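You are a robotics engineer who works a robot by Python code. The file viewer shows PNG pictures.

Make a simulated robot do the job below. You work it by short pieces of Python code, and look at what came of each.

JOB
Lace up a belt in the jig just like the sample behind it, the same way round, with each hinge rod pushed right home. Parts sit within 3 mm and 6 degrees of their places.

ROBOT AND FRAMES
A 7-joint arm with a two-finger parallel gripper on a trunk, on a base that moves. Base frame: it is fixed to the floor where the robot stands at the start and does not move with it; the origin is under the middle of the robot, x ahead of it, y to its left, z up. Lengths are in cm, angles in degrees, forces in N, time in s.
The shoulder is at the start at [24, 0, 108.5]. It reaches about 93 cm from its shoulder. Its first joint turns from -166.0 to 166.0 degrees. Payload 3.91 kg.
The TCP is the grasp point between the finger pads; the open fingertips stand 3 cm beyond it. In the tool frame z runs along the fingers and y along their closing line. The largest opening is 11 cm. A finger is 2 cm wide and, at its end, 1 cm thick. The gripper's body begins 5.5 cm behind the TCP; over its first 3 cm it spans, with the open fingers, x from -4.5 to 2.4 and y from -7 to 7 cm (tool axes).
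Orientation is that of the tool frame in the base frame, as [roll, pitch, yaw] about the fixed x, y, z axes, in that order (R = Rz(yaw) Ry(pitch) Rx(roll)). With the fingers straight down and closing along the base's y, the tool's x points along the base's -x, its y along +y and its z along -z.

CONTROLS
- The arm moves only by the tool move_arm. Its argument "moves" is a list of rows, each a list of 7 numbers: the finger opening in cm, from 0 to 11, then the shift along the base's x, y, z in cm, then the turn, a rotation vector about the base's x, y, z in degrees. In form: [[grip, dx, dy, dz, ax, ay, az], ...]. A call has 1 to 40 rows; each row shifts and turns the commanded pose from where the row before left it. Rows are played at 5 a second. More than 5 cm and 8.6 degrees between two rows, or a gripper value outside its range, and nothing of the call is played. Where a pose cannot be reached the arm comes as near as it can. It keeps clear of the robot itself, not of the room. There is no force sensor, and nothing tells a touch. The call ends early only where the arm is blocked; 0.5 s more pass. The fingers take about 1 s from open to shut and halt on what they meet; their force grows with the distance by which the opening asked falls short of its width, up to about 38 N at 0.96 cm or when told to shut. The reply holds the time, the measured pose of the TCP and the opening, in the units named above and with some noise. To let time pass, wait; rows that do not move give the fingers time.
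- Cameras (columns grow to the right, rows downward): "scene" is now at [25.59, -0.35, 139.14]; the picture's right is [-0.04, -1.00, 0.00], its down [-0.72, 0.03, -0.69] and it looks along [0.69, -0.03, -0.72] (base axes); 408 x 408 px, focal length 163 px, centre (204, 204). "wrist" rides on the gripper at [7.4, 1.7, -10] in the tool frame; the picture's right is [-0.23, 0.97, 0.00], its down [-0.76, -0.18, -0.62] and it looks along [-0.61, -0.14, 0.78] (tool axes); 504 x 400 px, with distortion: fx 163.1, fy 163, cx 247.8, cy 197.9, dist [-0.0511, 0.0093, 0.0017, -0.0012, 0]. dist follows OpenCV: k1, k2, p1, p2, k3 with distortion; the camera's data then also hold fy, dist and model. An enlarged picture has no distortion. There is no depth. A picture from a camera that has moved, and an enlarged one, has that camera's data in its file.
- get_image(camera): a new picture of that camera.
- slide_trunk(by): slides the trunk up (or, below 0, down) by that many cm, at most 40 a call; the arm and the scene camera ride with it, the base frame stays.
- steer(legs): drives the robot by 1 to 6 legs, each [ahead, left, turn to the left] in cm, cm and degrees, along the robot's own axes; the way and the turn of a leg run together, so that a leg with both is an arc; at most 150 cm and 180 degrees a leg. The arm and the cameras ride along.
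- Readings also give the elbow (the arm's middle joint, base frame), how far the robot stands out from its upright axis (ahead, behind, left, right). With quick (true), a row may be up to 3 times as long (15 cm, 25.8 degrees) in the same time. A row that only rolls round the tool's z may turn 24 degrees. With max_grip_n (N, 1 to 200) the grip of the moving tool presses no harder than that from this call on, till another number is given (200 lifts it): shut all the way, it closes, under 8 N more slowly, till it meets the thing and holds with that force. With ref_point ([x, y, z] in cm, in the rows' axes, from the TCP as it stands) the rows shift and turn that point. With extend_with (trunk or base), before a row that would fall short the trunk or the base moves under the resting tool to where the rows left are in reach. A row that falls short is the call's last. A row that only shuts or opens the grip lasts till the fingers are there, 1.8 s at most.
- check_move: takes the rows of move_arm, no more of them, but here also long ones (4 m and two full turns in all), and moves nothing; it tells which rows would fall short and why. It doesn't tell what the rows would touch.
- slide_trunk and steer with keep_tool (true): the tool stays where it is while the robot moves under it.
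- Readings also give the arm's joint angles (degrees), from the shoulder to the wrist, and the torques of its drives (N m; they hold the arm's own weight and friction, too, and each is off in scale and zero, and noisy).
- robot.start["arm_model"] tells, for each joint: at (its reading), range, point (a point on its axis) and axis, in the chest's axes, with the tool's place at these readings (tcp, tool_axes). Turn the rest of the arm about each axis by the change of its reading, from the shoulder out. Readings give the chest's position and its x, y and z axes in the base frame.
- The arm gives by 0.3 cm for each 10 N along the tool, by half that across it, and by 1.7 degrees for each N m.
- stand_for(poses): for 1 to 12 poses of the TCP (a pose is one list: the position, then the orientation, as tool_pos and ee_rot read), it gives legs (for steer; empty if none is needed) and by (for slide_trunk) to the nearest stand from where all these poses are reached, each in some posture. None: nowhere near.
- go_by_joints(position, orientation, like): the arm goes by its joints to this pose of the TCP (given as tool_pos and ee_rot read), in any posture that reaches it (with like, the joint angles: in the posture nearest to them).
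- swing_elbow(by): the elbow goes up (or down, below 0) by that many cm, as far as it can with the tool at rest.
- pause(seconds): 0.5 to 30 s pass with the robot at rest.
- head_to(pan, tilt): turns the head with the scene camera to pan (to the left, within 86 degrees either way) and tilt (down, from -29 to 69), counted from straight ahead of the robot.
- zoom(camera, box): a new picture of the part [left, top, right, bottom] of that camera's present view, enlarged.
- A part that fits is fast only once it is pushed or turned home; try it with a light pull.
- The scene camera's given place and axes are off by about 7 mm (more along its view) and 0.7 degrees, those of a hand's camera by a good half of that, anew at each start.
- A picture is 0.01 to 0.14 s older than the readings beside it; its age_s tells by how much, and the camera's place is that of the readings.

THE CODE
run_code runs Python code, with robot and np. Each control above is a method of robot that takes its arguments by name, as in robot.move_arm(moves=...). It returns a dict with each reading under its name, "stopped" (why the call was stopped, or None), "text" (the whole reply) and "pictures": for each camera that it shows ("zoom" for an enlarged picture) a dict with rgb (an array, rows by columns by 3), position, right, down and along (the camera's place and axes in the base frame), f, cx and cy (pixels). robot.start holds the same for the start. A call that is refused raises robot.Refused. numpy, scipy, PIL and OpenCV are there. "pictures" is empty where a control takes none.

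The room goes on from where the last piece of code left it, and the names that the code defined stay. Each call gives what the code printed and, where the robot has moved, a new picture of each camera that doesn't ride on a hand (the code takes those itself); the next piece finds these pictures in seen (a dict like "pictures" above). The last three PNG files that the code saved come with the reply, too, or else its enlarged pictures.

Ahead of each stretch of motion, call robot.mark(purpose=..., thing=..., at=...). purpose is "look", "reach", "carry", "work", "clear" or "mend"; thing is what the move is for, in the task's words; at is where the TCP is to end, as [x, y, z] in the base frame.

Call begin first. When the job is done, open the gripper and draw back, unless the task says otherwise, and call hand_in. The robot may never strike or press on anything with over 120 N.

Request:
begin()

```text
The code runs in /workdir/runs/start0.
clock: 0.0
tool_pos: [37.33, 30.36, 113.88]
ee_rot: [180.0, 0.0, 179.9]
gripper_width: 10.99
joint angles: [1.5, 111.2, -57.5, 120.1, -54.4, 104.5, -50.5]
joint torques: [-0.2, 9.88, 6.0, -3.06, -0.1, -0.02, -0.12]
elbow: [56.93, 1.99, 123.13]
trunk travel left (down, up): [-60.0, 8.2]
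robot x, y, heading: [0.3, 0.06, -0.0]
stands out: [64.6, 34.0, 37.4, 34.0]
chest position: [14.05, 0.01, 108.45]
chest axes: [[1.0, 0.0, 0.0], [0.0, 1.0, 0.0], [0.0, 0.0, 1.0]]
head pan, tilt: [-2.3, 46.2]
at 0 s; pictures: scene
```

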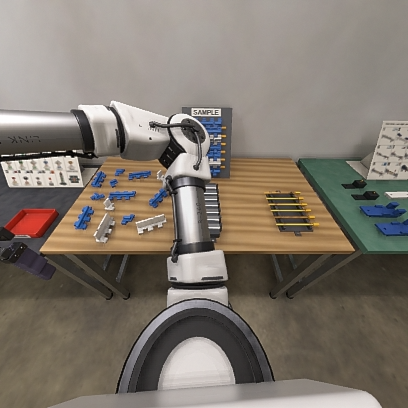

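```python
from PIL import Image
print(robot.start.keys())
print(robot.start['arm_model'])
print(robot.start['text'])
def save(p,name):
    Image.fromarray(p['rgb']).save(name)
for i,b in enumerate([[60,150,180,270],[165,95,255,185],[245,165,335,255]]):
    r=robot.zoom(camera='scene',box=b)
    p=r['pictures']['zoom']; print({k:v for k,v in p.items() if k!='rgb'},p['rgb'].shape)
    save(p,f'z{i}.png')
```

```text
dict_keys(['stopped', 'text', 'clock', 'tool_pos', 'ee_rot', 'gripper_width', 'joint angles', 'joint torques', 'elbow', 'trunk travel left (down, up)', 'robot x, y, heading', 'stands out', 'chest position', 'chest axes', 'head pan, tilt', 'pictures', 'arm_model'])
{'at': [1.52, 111.22, -57.54, 120.09, -54.37, 104.55, -50.5], 'range': [[-164.0, 164.0], [-66.0, 124.0], [-147.0, 147.0], [2.0, 147.0], [-164.0, 164.0], [-115.0, 115.0], [-172.0, 172.0]], 'point': [[10.0, 0.0, 10.0], [10.0, 0.0, 0.0], [20.06, -0.27, 3.91], [42.94, 2.1, 14.8], [38.39, 12.13, 19.68], [23.31, 30.41, 25.84], [23.31, 30.41, 18.84]], 'axis': [[0.0, 0.0, -1.0], [-0.0265, -0.9996, 0.0], [0.9319, -0.0247, 0.3619], [-0.3195, -0.5285, 0.7865], [-0.6159, 0.7466, 0.2515], [-0.7715, -0.6363, -0.0002], [0.0, 0.0004, -1.0]], 'slides': [False, False, False, False, False, False, False], 'tcp': [23.31, 30.41, 5.34], 'tool_axes': [[-1.0, -0.0003, 0.0], [-0.0003, 1.0, 0.0004], [0.0, 0.0004, -1.0]]}
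clock: 0.0
tool_pos: [37.33, 30.36, 113.88]
ee_rot: [180.0, 0.0, 179.9]
gripper_width: 10.99
joint angles: [1.5, 111.2, -57.5, 120.1, -54.4, 104.5, -50.5]
joint torques: [-0.2, 9.88, 6.0, -3.06, -0.1, -0.02, -0.12]
elbow: [56.93, 1.99, 123.13]
trunk travel left (down, up): [-60.0, 8.2]
robot x, y, heading: [0.3, 0.06, -0.0]
stands out: [64.6, 34.0, 37.4, 34.0]
chest position: [14.05, 0.01, 108.45]
chest axes: [[1.0, 0.0, 0.0], [0.0, 1.0, 0.0], [0.0, 0.0, 1.0]]
head pan, tilt: [-2.3, 46.2]
{'position': array([ 25.59,  -0.35, 139.14]), 'right': array([-0.0409, -0.9992,  0.    ]), 'down': array([-0.7213,  0.0295, -0.692 ]), 'along': array([ 0.6914, -0.0283, -0.7219]), 'f': 555.6, 'cx': 489.6, 'cy': 183.6, 'age_s': 0.022} (408, 408, 3)
{'position': array([ 25.59,  -0.35, 139.14]), 'right': array([-0.0409, -0.9992,  0.    ]), 'down': array([-0.7213,  0.0295, -0.692 ]), 'along': array([ 0.6914, -0.0283, -0.7219]), 'f': 740.9, 'cx': 176.8, 'cy': 494.1, 'age_s': 0.022} (408, 408, 3)
{'position': array([ 25.59,  -0.35, 139.14]), 'right': array([-0.0409, -0.9992,  0.    ]), 'down': array([-0.7213,  0.0295, -0.692 ]), 'along': array([ 0.6914, -0.0283, -0.7219]), 'f': 740.9, 'cx': -185.9, 'cy': 176.8, 'age_s': 0.022} (408, 408, 3)
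at 0 s; pictures: z0.png, z1.png, z2.png
```

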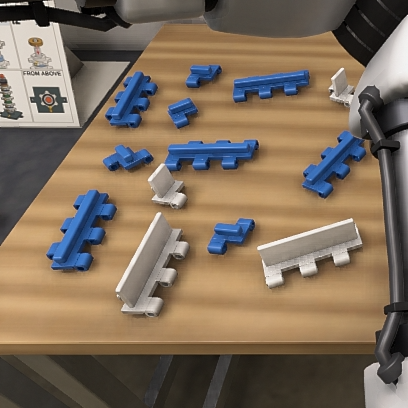

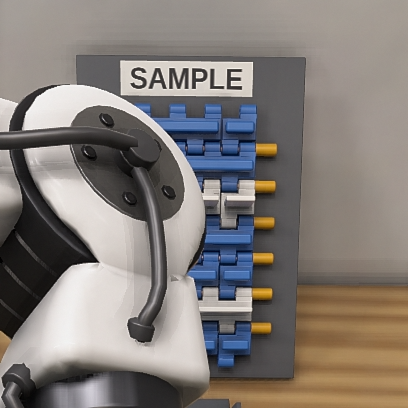

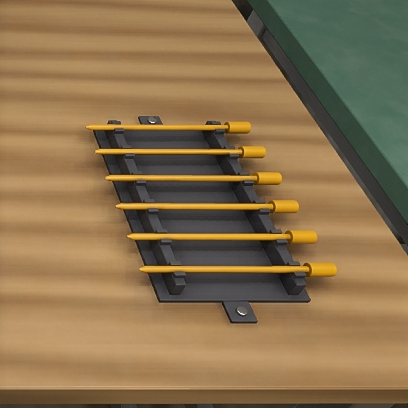

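```python
r=robot.get_image(camera='wrist')
p=r['pictures']['wrist']; print({k:v for k,v in p.items() if k!='rgb'},p['rgb'].shape)
save(p,'w0.png')
r=robot.zoom(camera='scene',box=[170,170,250,250]); save(r['pictures']['zoom'],'z0.png')
r=robot.zoom(camera='scene',box=[0,100,120,220]); save(r['pictures']['zoom'],'z1.png')
print(robot.check_move(moves=[[11,25,0,-10,0,0,0]])['text'])
print(robot.check_move(moves=[[11,35,-30,-30,0,0,0]])['text'])
```

```text
{'position': array([ 29.92,  32.2 , 123.86]), 'right': array([ 2.268e-01,  9.739e-01, -9.000e-04]), 'down': array([ 0.7626, -0.177 ,  0.6222]), 'along': array([ 0.6058, -0.1418, -0.7828]), 'f': 163.1, 'cx': 247.8, 'cy': 197.9, 'fy': 163.0, 'dist': array([-0.0511,  0.0093,  0.0017, -0.0012,  0.    ]), 'model': 'radial', 'age_s': 0.035} (400, 504, 3)
every row is in reach
every row is in reach
at 0 s; pictures: scene, w0.png, z0.png, z1.png
```

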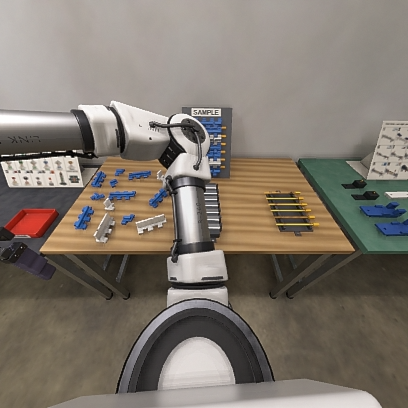

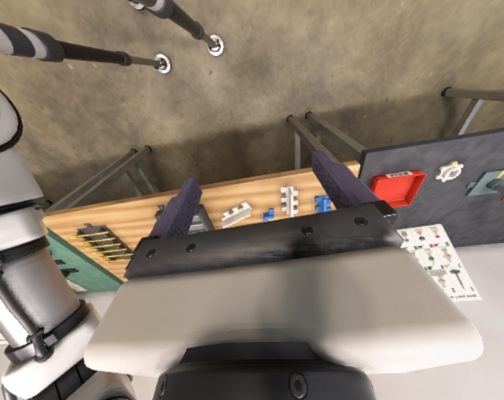

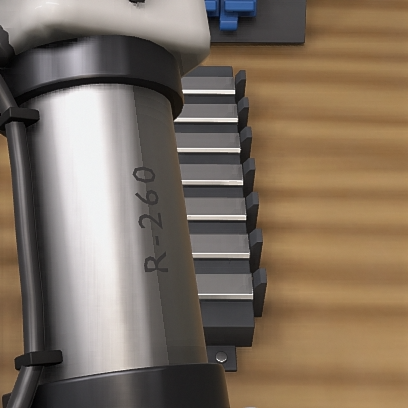

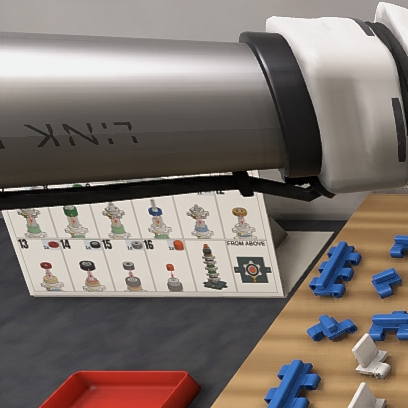

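```python
import pickle, os, cv2
LOG={}
def Z(cam,box,name):
    r=robot.zoom(camera=cam,box=box)
    p=r['pictures']['zoom']; p=dict(p); p['tool_pos']=r.get('tool_pos'); p['ee_rot']=r.get('ee_rot')
    LOG[name]=p
    return p
def mosaic(ps,cols,name,scale=1):
    ims=[p['rgb'] if isinstance(p,dict) else p for p in ps]
    if scale!=1: ims=[cv2.resize(i,None,fx=scale,fy=scale,interpolation=cv2.INTER_CUBIC) for i in ims]
    h=max(i.shape[0] for i in ims); w=max(i.shape[1] for i in ims)
    rows=(len(ims)+cols-1)//cols
    M=np.zeros((rows*h,cols*w,3),np.uint8)
    for k,i in enumerate(ims):
        M[(k//cols)*h:(k//cols)*h+i.shape[0],(k%cols)*w:(k%cols)*w+i.shape[1]]=i
    Image.fromarray(M).save(name)
ps=[Z('scene',b,f'A{i}') for i,b in enumerate([[64,150,124,210],[124,150,184,210],[64,195,124,255],[124,195,184,255]])]
mosaic(ps,2,'z0.png',1.5)
p=Z('wrist',[200,140,380,280],'W0'); print(p['rgb'].shape,{k:v for k,v in p.items() if k!='rgb'}); mosaic([p],1,'z1.png',2)
p=Z('scene',[30,220,98,288],'A4'); mosaic([p],1,'z2.png',2)
```

```text
(396, 504, 3) {'position': array([ 29.92,  32.2 , 123.86]), 'right': array([ 2.268e-01,  9.739e-01, -9.000e-04]), 'down': array([ 0.7626, -0.177 ,  0.6222]), 'along': array([ 0.6058, -0.1418, -0.7828]), 'f': 440.6, 'cx': 130.8, 'cy': 164.1, 'age_s': 0.035, 'tool_pos': None, 'ee_rot': None}
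at 0 s; pictures: z0.png, z1.png, z2.png
```

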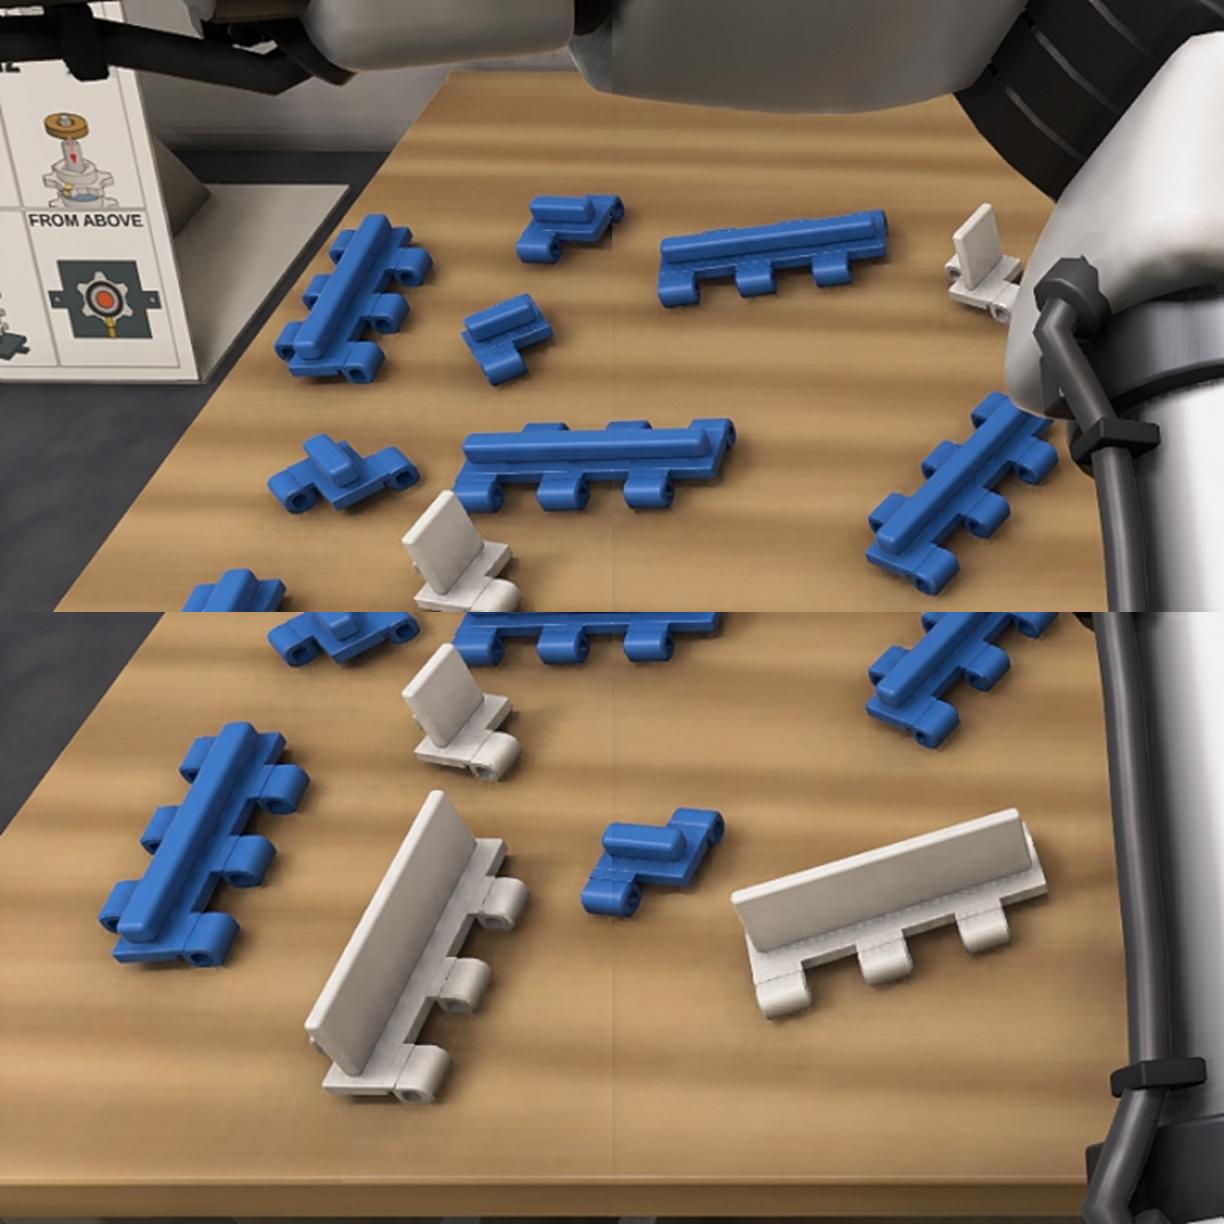

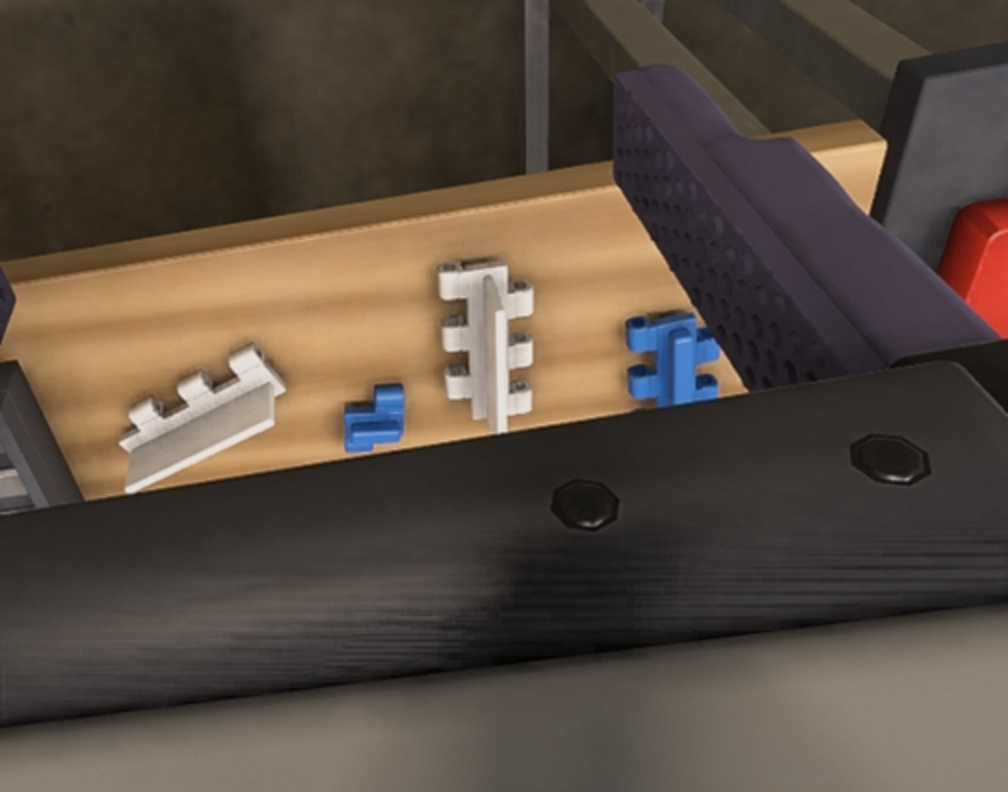

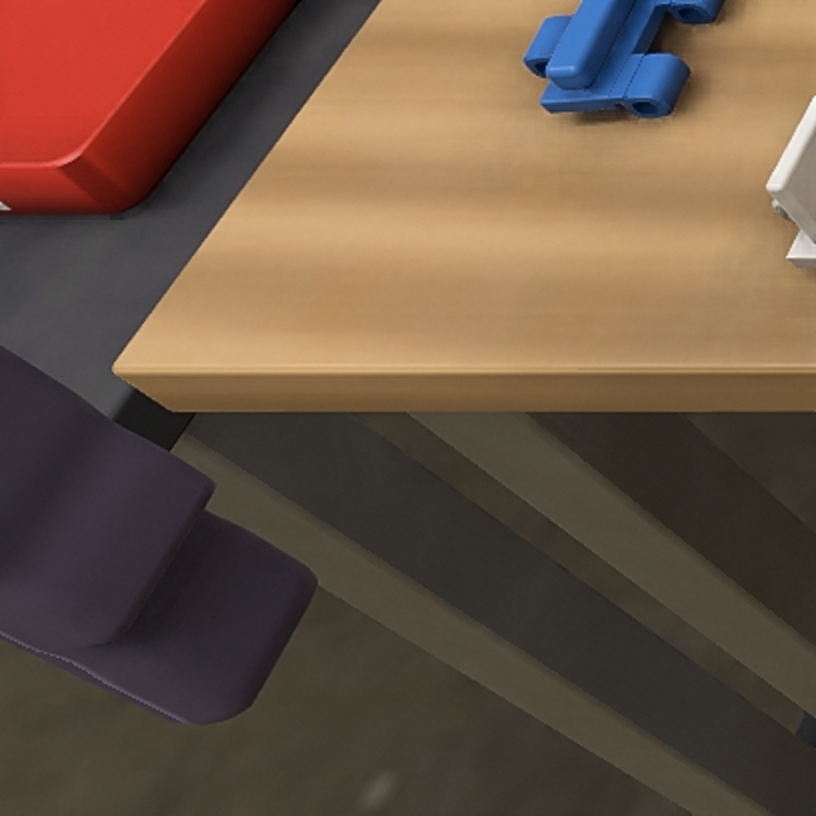

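```python
def ray(p,u,v):
    d=np.array(p['along'])+np.array(p['right'])*(u-p['cx'])/p['f']+np.array(p['down'])*(v-p['cy'])/p.get('fy',p['f'])
    return np.array(p['position'],float),d/np.linalg.norm(d)
def tri(rs):
    A=np.zeros((3,3));b=np.zeros(3)
    for o,d in rs:
        M=np.eye(3)-np.outer(d,d);A+=M;b+=M@o
    x=np.linalg.solve(A,b)
    return x,[np.linalg.norm(np.cross(x-o,d)) for o,d in rs]
def onz(p,u,v,z):
    o,d=ray(p,u,v); return o+d*(z-o[2])/d[2]
def proj(p,X):
    X=np.asarray(X,float)-p['position']
    z=X@p['along']
    return np.stack([p['cx']+p['f']*(X@p['right'])/z,p['cy']+p.get('fy',p['f'])*(X@p['down'])/z],-1)
print(tri([ray(LOG['A4'],113/2,370/2),ray(LOG['W0'],886/2,143/2)]))
print(tri([ray(LOG['A2'],312/1.5,(1022-612)/1.5),ray(LOG['W0'],501/2,313/2)]))
print(tri([ray(LOG['A3'],(738-612)/1.5,(897-612)/1.5),ray(LOG['W0'],272/2,423/2)]))
print(tri([ray(LOG['A3'],(1018-612)/1.5,(812-612)/1.5),ray(LOG['W0'],128/2,489/2)]))
print(tri([ray(LOG['A2'],324/1.5,(1080-612)/1.5),ray(LOG['W0'],507/2,265/2)]))
```

```text
(array([56.00453735, 57.17513336, 85.18788682]), [np.float64(0.3732552211332836), np.float64(0.3732552211332834)])
(array([59.81677445, 37.96382933, 88.17726885]), [np.float64(0.3810403197518967), np.float64(0.38104031975188524)])
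(array([65.56029086, 24.59811619, 87.33900793]), [np.float64(0.30308133551359173), np.float64(0.3030813355135872)])
(array([69.61966187, 14.42218033, 86.98933103]), [np.float64(0.38184954503470675), np.float64(0.38184954503466884)])
(array([59.48648176, 39.02791918, 84.76021487]), [np.float64(0.4455975052782053), np.float64(0.4455975052782222)])
at 0 s; pictures: none, as the robot has not moved
```

```python
def mz(u,v,z=85.5):
    k=(1 if u>=612 else 0)+(2 if v>=612 else 0)
    return onz(LOG[f'A{k}'],(u%612)/1.5,(v%612)/1.5,z).round(1)
for n,(u,v) in dict(LB1=(345,285),SB1=(560,207),LB2=(765,235),SB2=(503,315),SB3=(332,457),LB3=(585,441),LB4=(950,480),LB5=(185,828),SB4=(642,837)).items():
    print(n,mz(u,v))
for n,(u,v) in dict(SW1=(973,222),SW2=(428,517),LW1=(375,905),LW2=(878,853)).items():
    print(n,mz(u,v,87.7))
S=robot.start['pictures']['scene']
for u,v in [(264,193),(300,193),(276,224),(319,224),(219,236),(217,184),(230,178),(355,252),(292,160)]:
    print(u,v,onz(S,u,v,85).round(1))
from scipy.spatial.transform import Rotation as Rot
AM=robot.start['arm_model']
def fk(q,chest=(14.05,0,108.45)):
    T=np.eye(4); pts=[]
    for i in range(7):
        a=np.array(AM['axis'][i]);a=a/np.linalg.norm(a);p=np.array(AM['point'][i])
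        pts.append((T@np.r_[p,1])[:3]+chest)
        R=Rot.from_rotvec(a*np.radians(q[i]-AM['at'][i])).as_matrix()
        M=np.eye(4);M[:3,:3]=R;M[:3,3]=p-R@p
        T=T@M
    return (T@np.r_[AM['tcp'],1])[:3]+chest,T[:3,:3]@np.array(AM['tool_axes']).T,np.array(pts)
print(fk([0]*7))
for P in [[90,55,87],[75,0,87],[80,-45,88]]:
    print(robot.stand_for(poses=[P+[180,0,180]])['text'])
```

```text
LB1 [98.7 53.7 85.5]
SB1 [105.4  44.7  85.5]
LB2 [102.2  32.7  85.5]
SB2 [95.7 44.5 85.5]
SB3 [85.2 48.9 85.5]
LB3 [85.8 37.3 85.5]
LB4 [82.4 19.6 85.5]
LB5 [71.9 49.5 85.5]
SB4 [70.7 30.4 85.5]
SW1 [99.8 20.6 87.7]
SW2 [78.7 41.1 87.7]
LW1 [65.8 38.4 87.7]
LW2 [67.6 19.6 87.7]
264 193 [ 83.7 -32.2  85. ]
300 193 [ 83.  -49.8  85. ]
276 224 [ 64.9 -31.6  85. ]
319 224 [ 64.1 -49.2  85. ]
219 236 [60.1 -7.6 85. ]
217 184 [91.6 -9.8 85. ]
230 178 [ 96.4 -17.3  85. ]
355 252 [ 51.4 -55.5  85. ]
292 160 [112.9 -58.4  85. ]
(array([ 2.40484963e+01, -5.85316682e-03,  1.59462605e+01]), array([[-1.00000004e+00,  8.42602733e-05, -6.18917684e-05],
       [ 8.42569015e-05,  1.00000012e+00,  5.42655891e-05],
       [ 6.20163383e-05,  5.42603765e-05, -1.00000008e+00]]), array([[ 2.40500000e+01,  0.00000000e+00,  1.18450000e+02],
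       [ 2.40500000e+01,  0.00000000e+00,  1.08450000e+02],
       [ 2.40523644e+01, -3.30210295e-03,  9.76534921e+01],
       [ 2.75797514e+01, -7.04295777e-03,  7.24491090e+01],
       [ 2.40506454e+01,  1.64613817e-03,  6.09311606e+01],
       [ 2.40476073e+01,  2.16236885e-04,  3.64462593e+01],
       [ 2.40493339e+01, -1.18575300e-03,  2.94462597e+01]]))
legs: [[22.5, 22.5, 0.0]]
by: 0.0
legs: []
by: 0.0
legs: [[7.5, -15.0, 0.0]]
by: 0.0
at 0 s; pictures: scene
```

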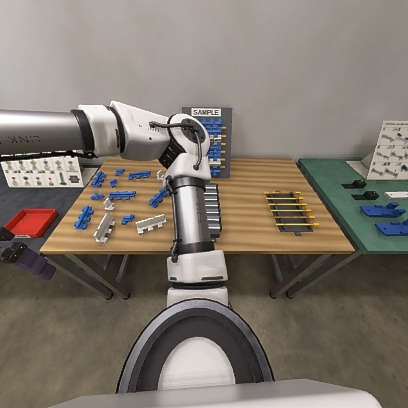

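```python
p1=Z('scene',[257,175,325,243],'A5')
p2=Z('scene',[180,178,248,246],'A6')
p3=Z('scene',[175,112,243,180],'A7')
mosaic([p1],1,'z0.png',2.5);mosaic([p2],1,'z1.png',2.5);mosaic([p3],1,'z2.png',2.5)
LOG['W1']=Z('wrist',[60,170,220,290],'W1')
LOG['S0']=S
for P in [[105.4,44.7,88],[98.7,53.7,88],[67.6,19.6,89],[65.8,38.4,89],[63,2,89],[90,-8,89]]:
    pass
for yaw in (90,-90):
    print(robot.stand_for(poses=[P+[180,0,yaw] for P in [[105.4,44.7,88],[98.7,53.7,88],[67.6,19.6,89],[65.8,38.4,89],[63,2,89],[90,-8,89]]])['text'])
```

```text
legs: [[30.0, 15.0, 0.0], [0.0, 0.0, 30.0]]
by: -20.0
legs: [[30.0, 15.0, 0.0], [0.0, 0.0, 30.0]]
by: -20.0
at 0 s; pictures: scene, z0.png, z1.png, z2.png
```

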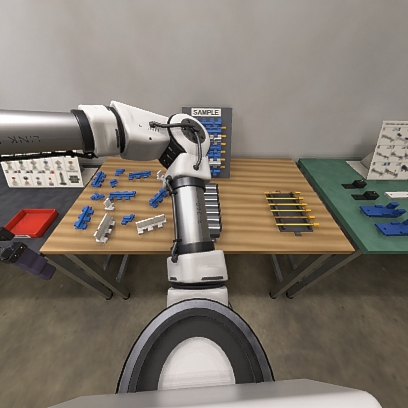

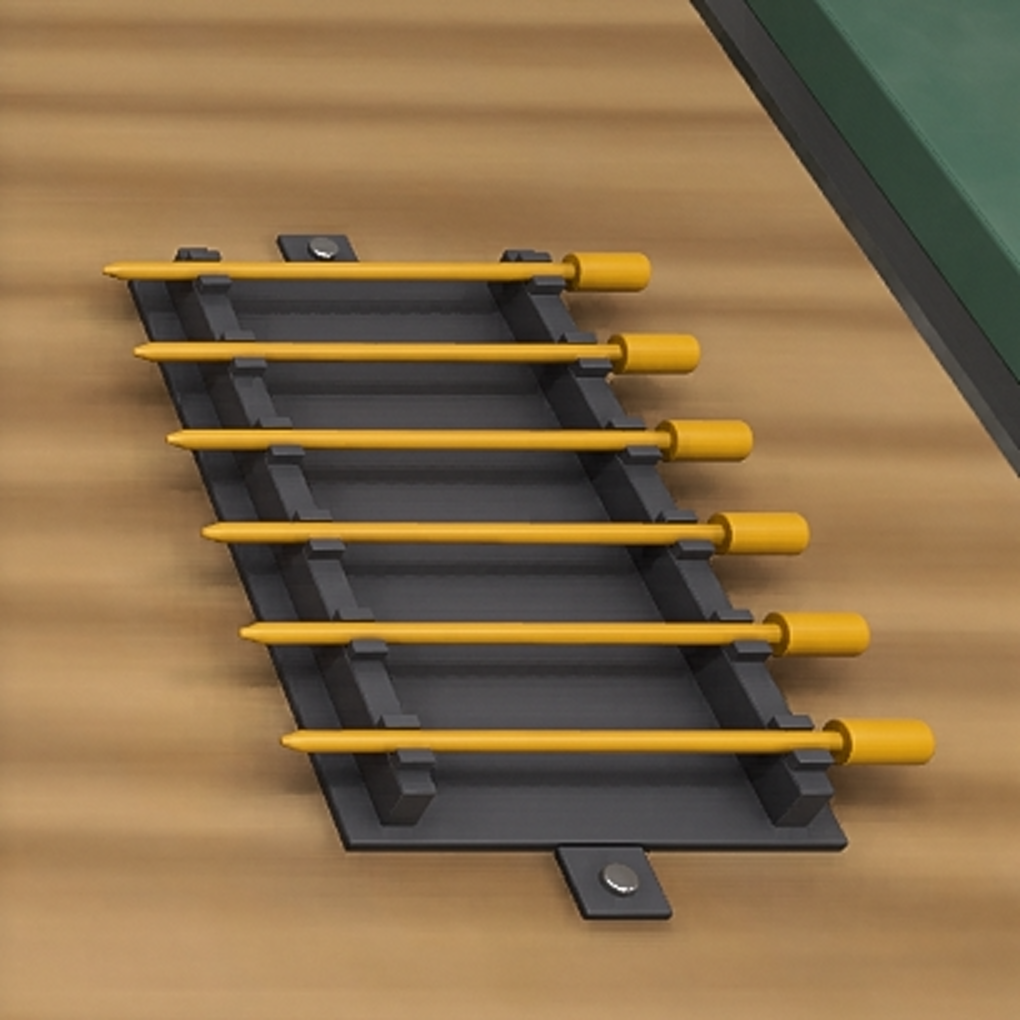

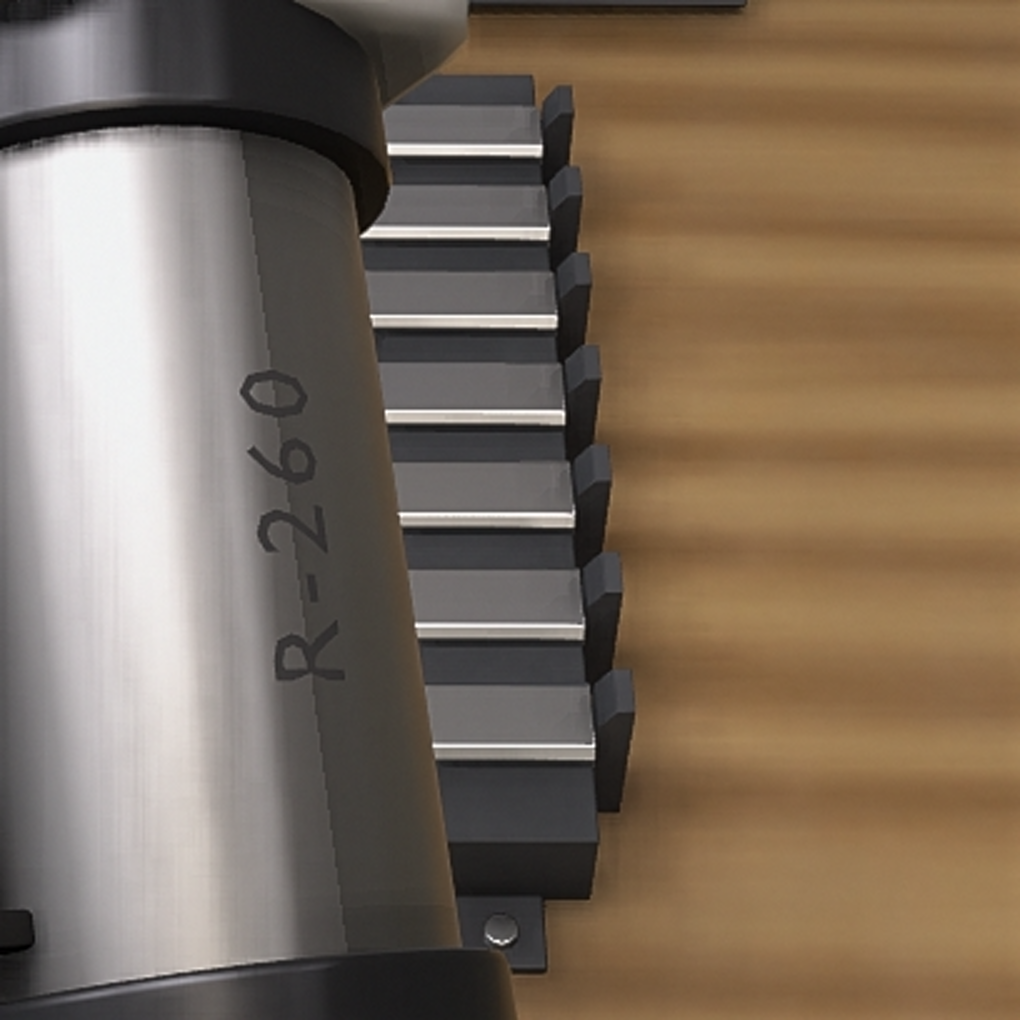

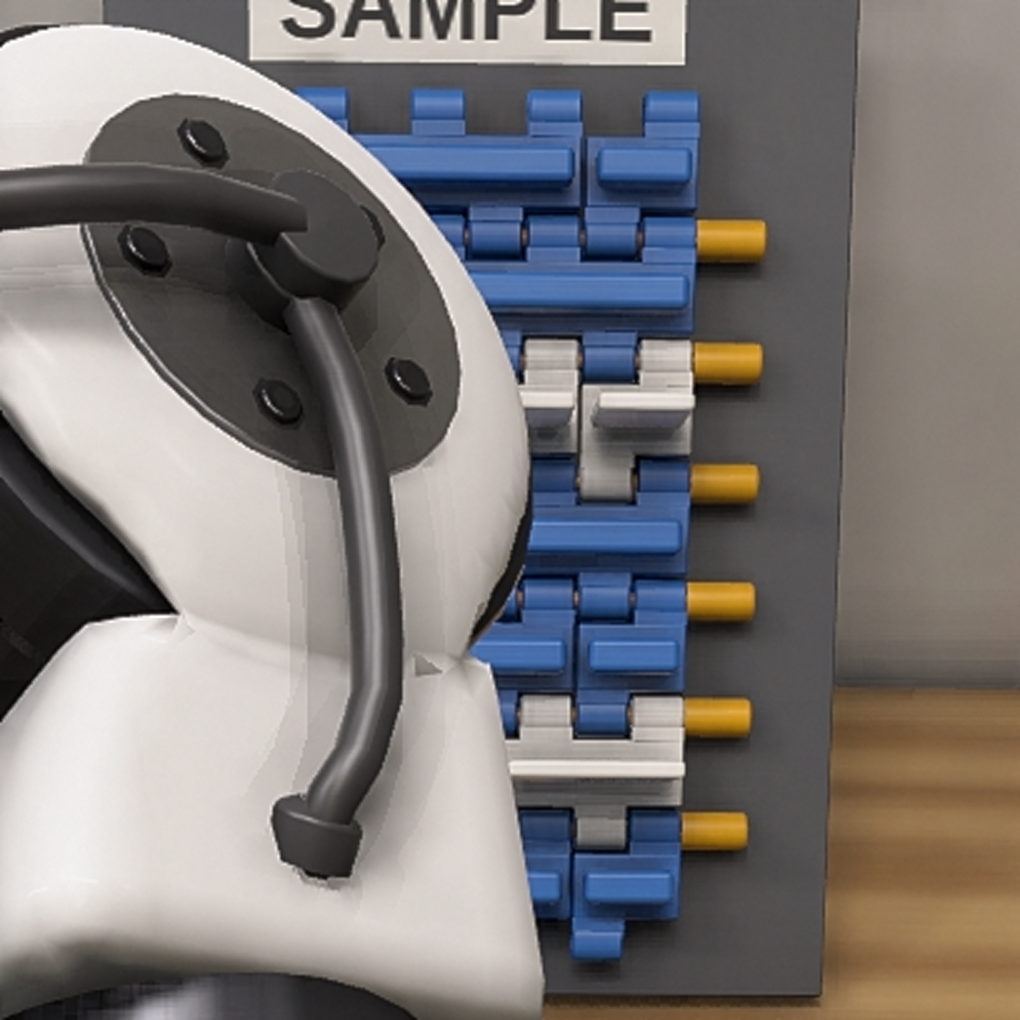

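```python
robot.mark(purpose='reach',thing='belt modules',at=[52.3,54.4,113.9])
r=robot.steer(legs=[[15,24,0]])
print(r['text'])
ST1=r
p=robot.get_image(camera='scene')['pictures']['scene']; LOG['S1']=p
print({k:v for k,v in p.items() if k!='rgb'})
mosaic([p],1,'z0.png',2.5)
```

```text
clock: 2.6
tool_pos: [52.09, 54.38, 113.95]
ee_rot: [180.0, 0.0, 180.0]
gripper_width: 10.99
joint angles: [1.5, 111.2, -57.5, 120.1, -54.4, 104.6, -50.5]
joint torques: [-0.49, 9.89, 5.83, -2.97, -0.14, -0.07, -0.12]
elbow: [72.21, 26.16, 123.51]
trunk travel left (down, up): [-60.0, 8.2]
robot x, y, heading: [14.77, 23.74, -0.0]
stands out: [64.6, 34.0, 37.4, 34.0]
chest position: [28.97, 23.94, 108.55]
chest axes: [[1.0, 0.0013, 0.0004], [-0.0013, 1.0, 0.0004], [-0.0004, -0.0004, 1.0]]
head pan, tilt: [-2.3, 46.2]
{'position': array([ 40.47,  23.58, 139.16]), 'right': array([-3.960e-02, -9.992e-01, -5.000e-04]), 'down': array([-0.721 ,  0.0289, -0.6923]), 'along': array([ 0.6918, -0.0271, -0.7216]), 'f': 163.4, 'cx': 204.0, 'cy': 204.0, 'age_s': 0.023}
at 3 s; pictures: scene, z0.png
```

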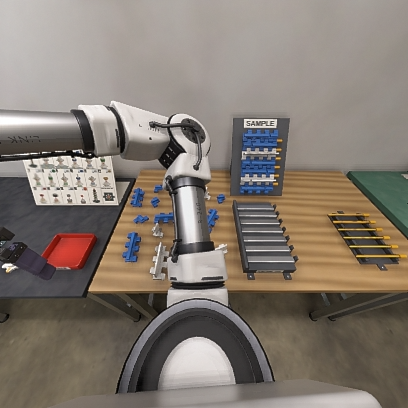

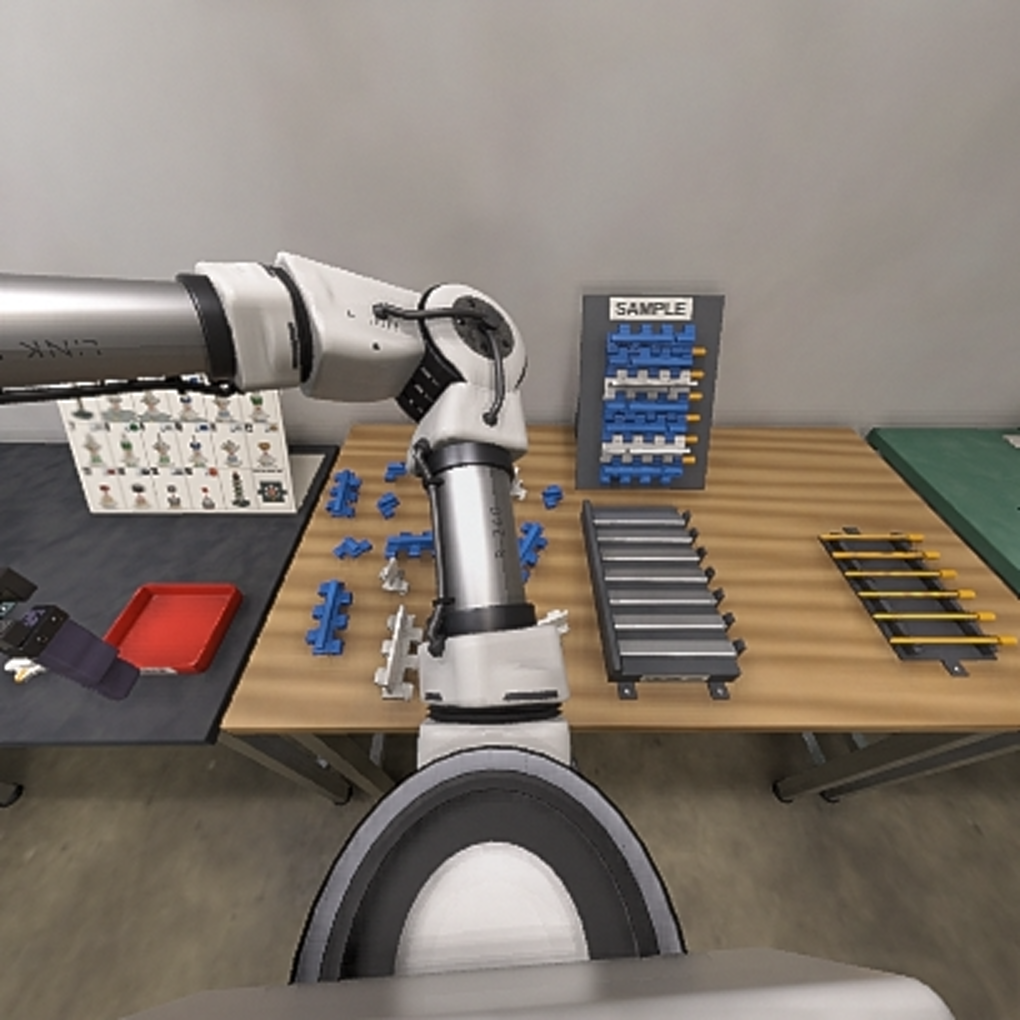

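```python
p1=Z('scene',[226,128,294,196],'B0')
p2=Z('scene',[228,192,296,260],'B1')
p3=Z('scene',[234,216,302,284],'B2')
mosaic([p1],1,'z0.png',3);mosaic([p2],1,'z1.png',3);mosaic([p3],1,'z2.png',3)
Z('scene',[325,205,405,285],'B3');Z('scene',[110,175,178,243],'B4');Z('scene',[110,222,178,290],'B5');Z('scene',[190,185,258,253],'B6');Z('scene',[70,250,138,318],'B7')
Z('wrist',[100,150,260,270],'BW0');Z('wrist',[20,190,180,310],'BW1');
print(robot.get_image(camera='scene')['text'])
```

```text
taken
at 3 s; pictures: z0.png, z1.png, z2.png
```

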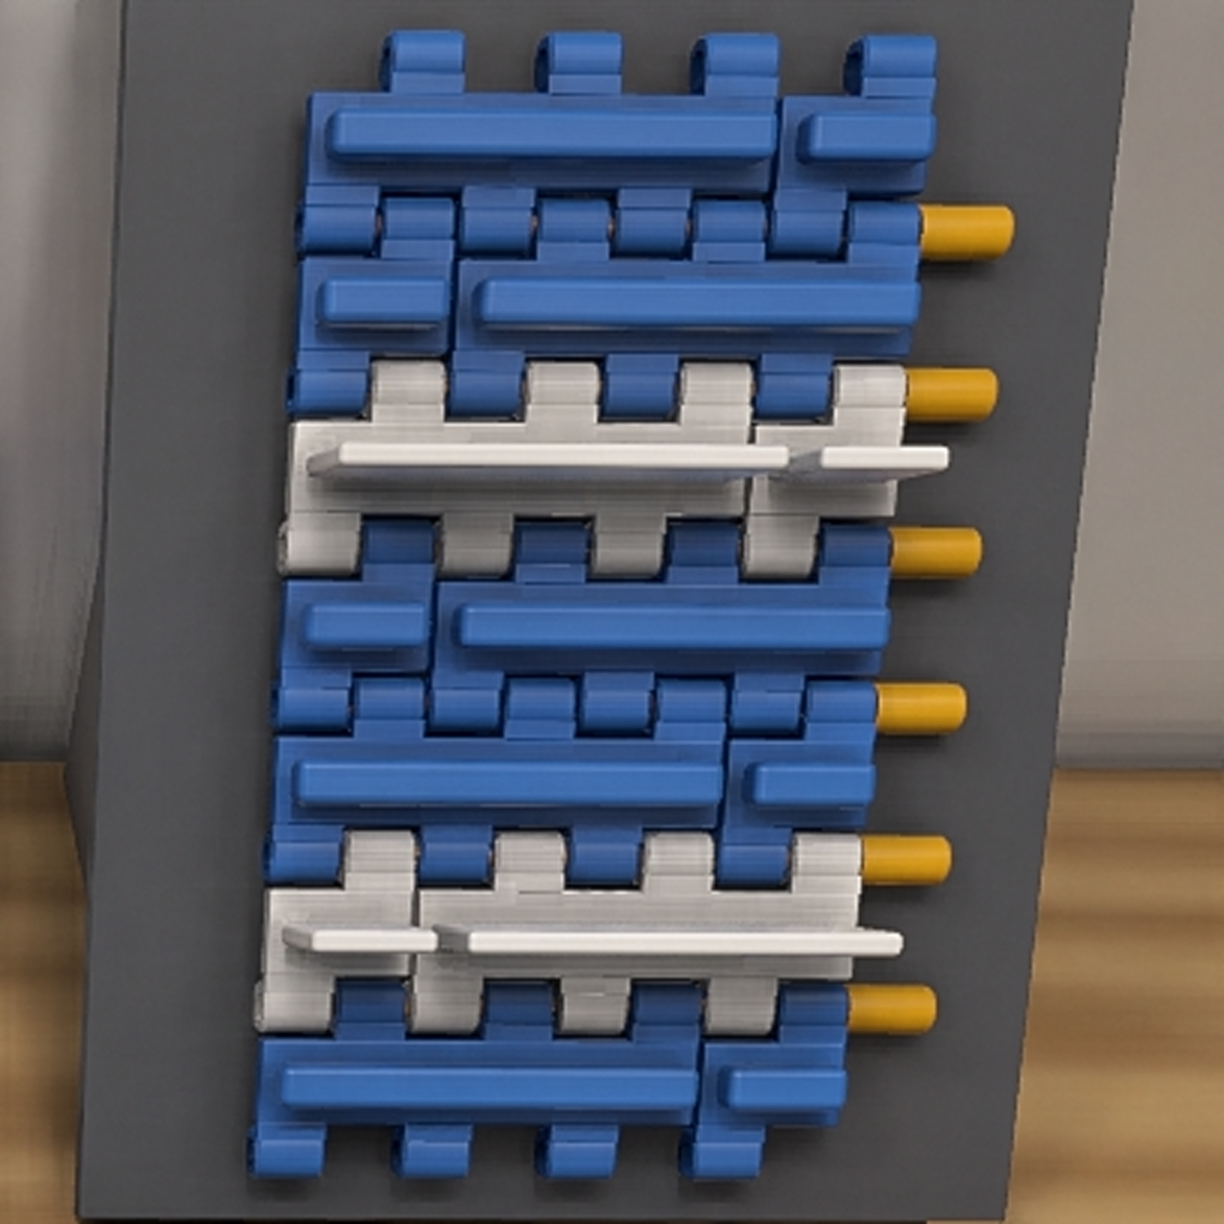

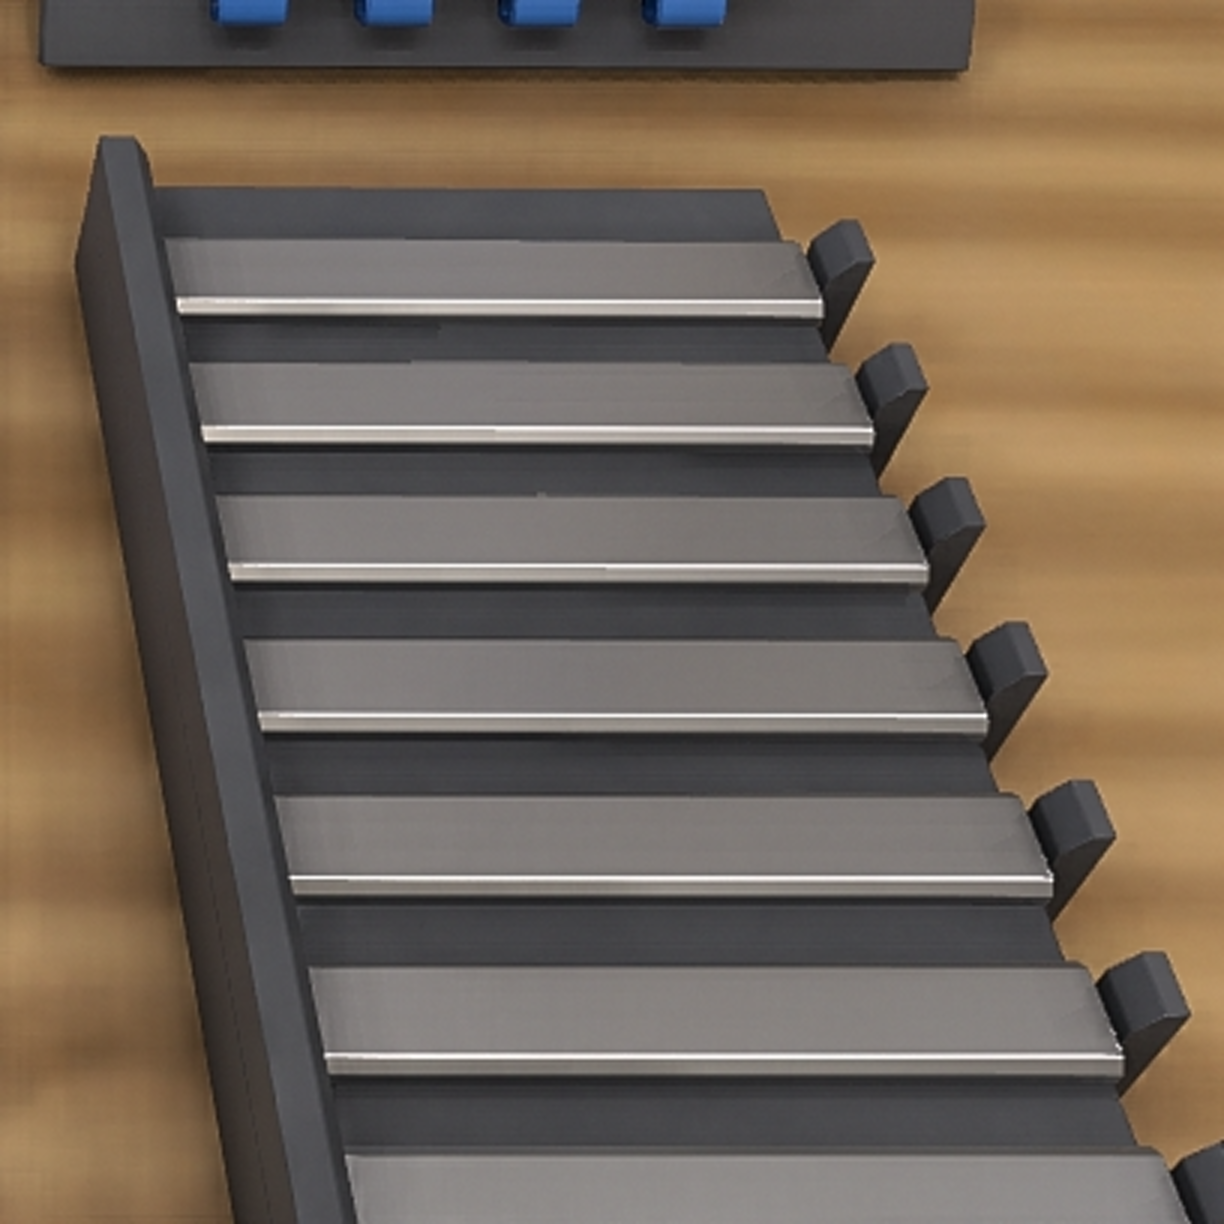

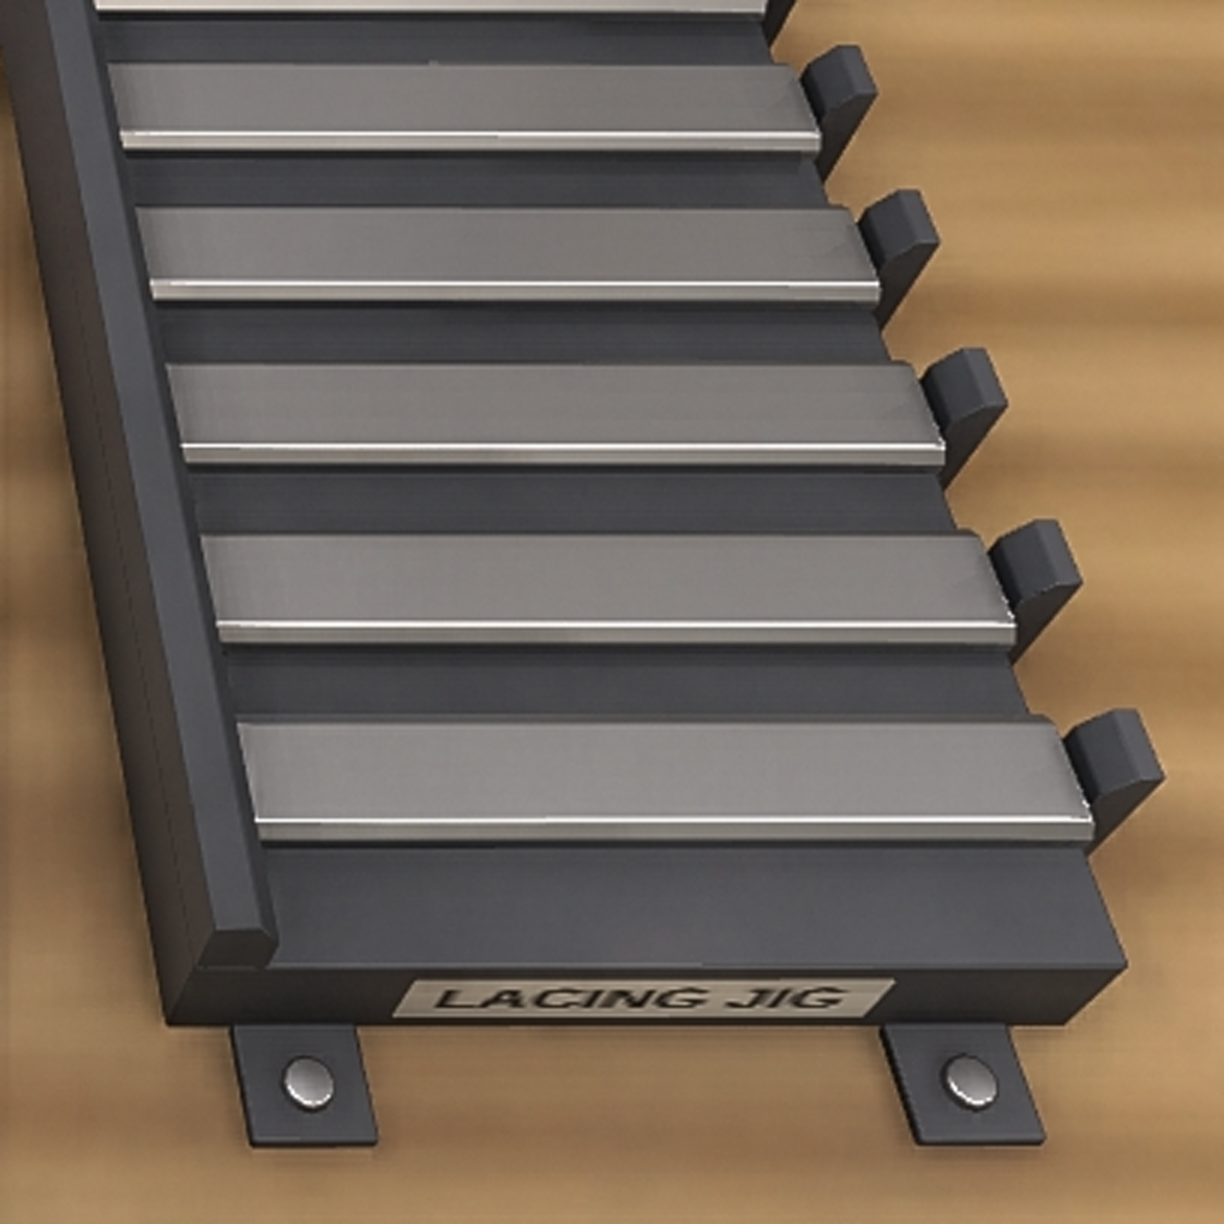

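```python
import time
for i in range(4):
    r=robot.pause(seconds=0.5)
    p=robot.get_image(camera='wrist')['pictures']['wrist']
    q=robot.get_image(camera='scene')['pictures']['scene']
    print(r['tool_pos'],r['ee_rot'],r['chest position'],r['joint angles'],p['position'],p['along'],q['position'],q['along'])
print(robot.get_image(camera='wrist').keys())
mosaic([LOG['B4'],LOG['B6'],LOG['B5'],LOG['B3']],2,'z0.png',1.6)
mosaic([LOG['BW0'],LOG['BW1']],1,'z1.png',1.6)
```

```text
[52.13, 54.33, 113.85] [180.0, 0.0, 180.0] [28.86, 24.08, 108.53] [1.5, 111.2, -57.5, 120.1, -54.4, 104.5, -50.5] [ 44.81  56.17 123.93] [ 0.6058 -0.1409 -0.783 ] [ 40.54  23.67 139.14] [ 0.6915 -0.0274 -0.7219]
[52.13, 54.33, 113.85] [180.0, 0.0, 180.0] [28.86, 24.08, 108.53] [1.5, 111.2, -57.5, 120.1, -54.4, 104.5, -50.5] [ 44.81  56.17 123.93] [ 0.6058 -0.1409 -0.783 ] [ 40.54  23.67 139.14] [ 0.6915 -0.0273 -0.7219]
[52.13, 54.33, 113.85] [180.0, 0.0, 180.0] [28.86, 24.08, 108.53] [1.5, 111.2, -57.5, 120.1, -54.4, 104.5, -50.5] [ 44.81  56.17 123.94] [ 0.6058 -0.1409 -0.783 ] [ 40.54  23.67 139.14] [ 0.6915 -0.0273 -0.7219]
[52.13, 54.33, 113.85] [180.0, 0.0, 180.0] [28.86, 24.08, 108.53] [1.5, 111.2, -57.5, 120.1, -54.4, 104.5, -50.5] [ 44.81  56.17 123.94] [ 0.6058 -0.1409 -0.783 ] [ 40.54  23.67 139.14] [ 0.6915 -0.0273 -0.7219]
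dict_keys(['stopped', 'text', 'taken', 'pictures'])
at 5 s; pictures: scene, z0.png, z1.png
```

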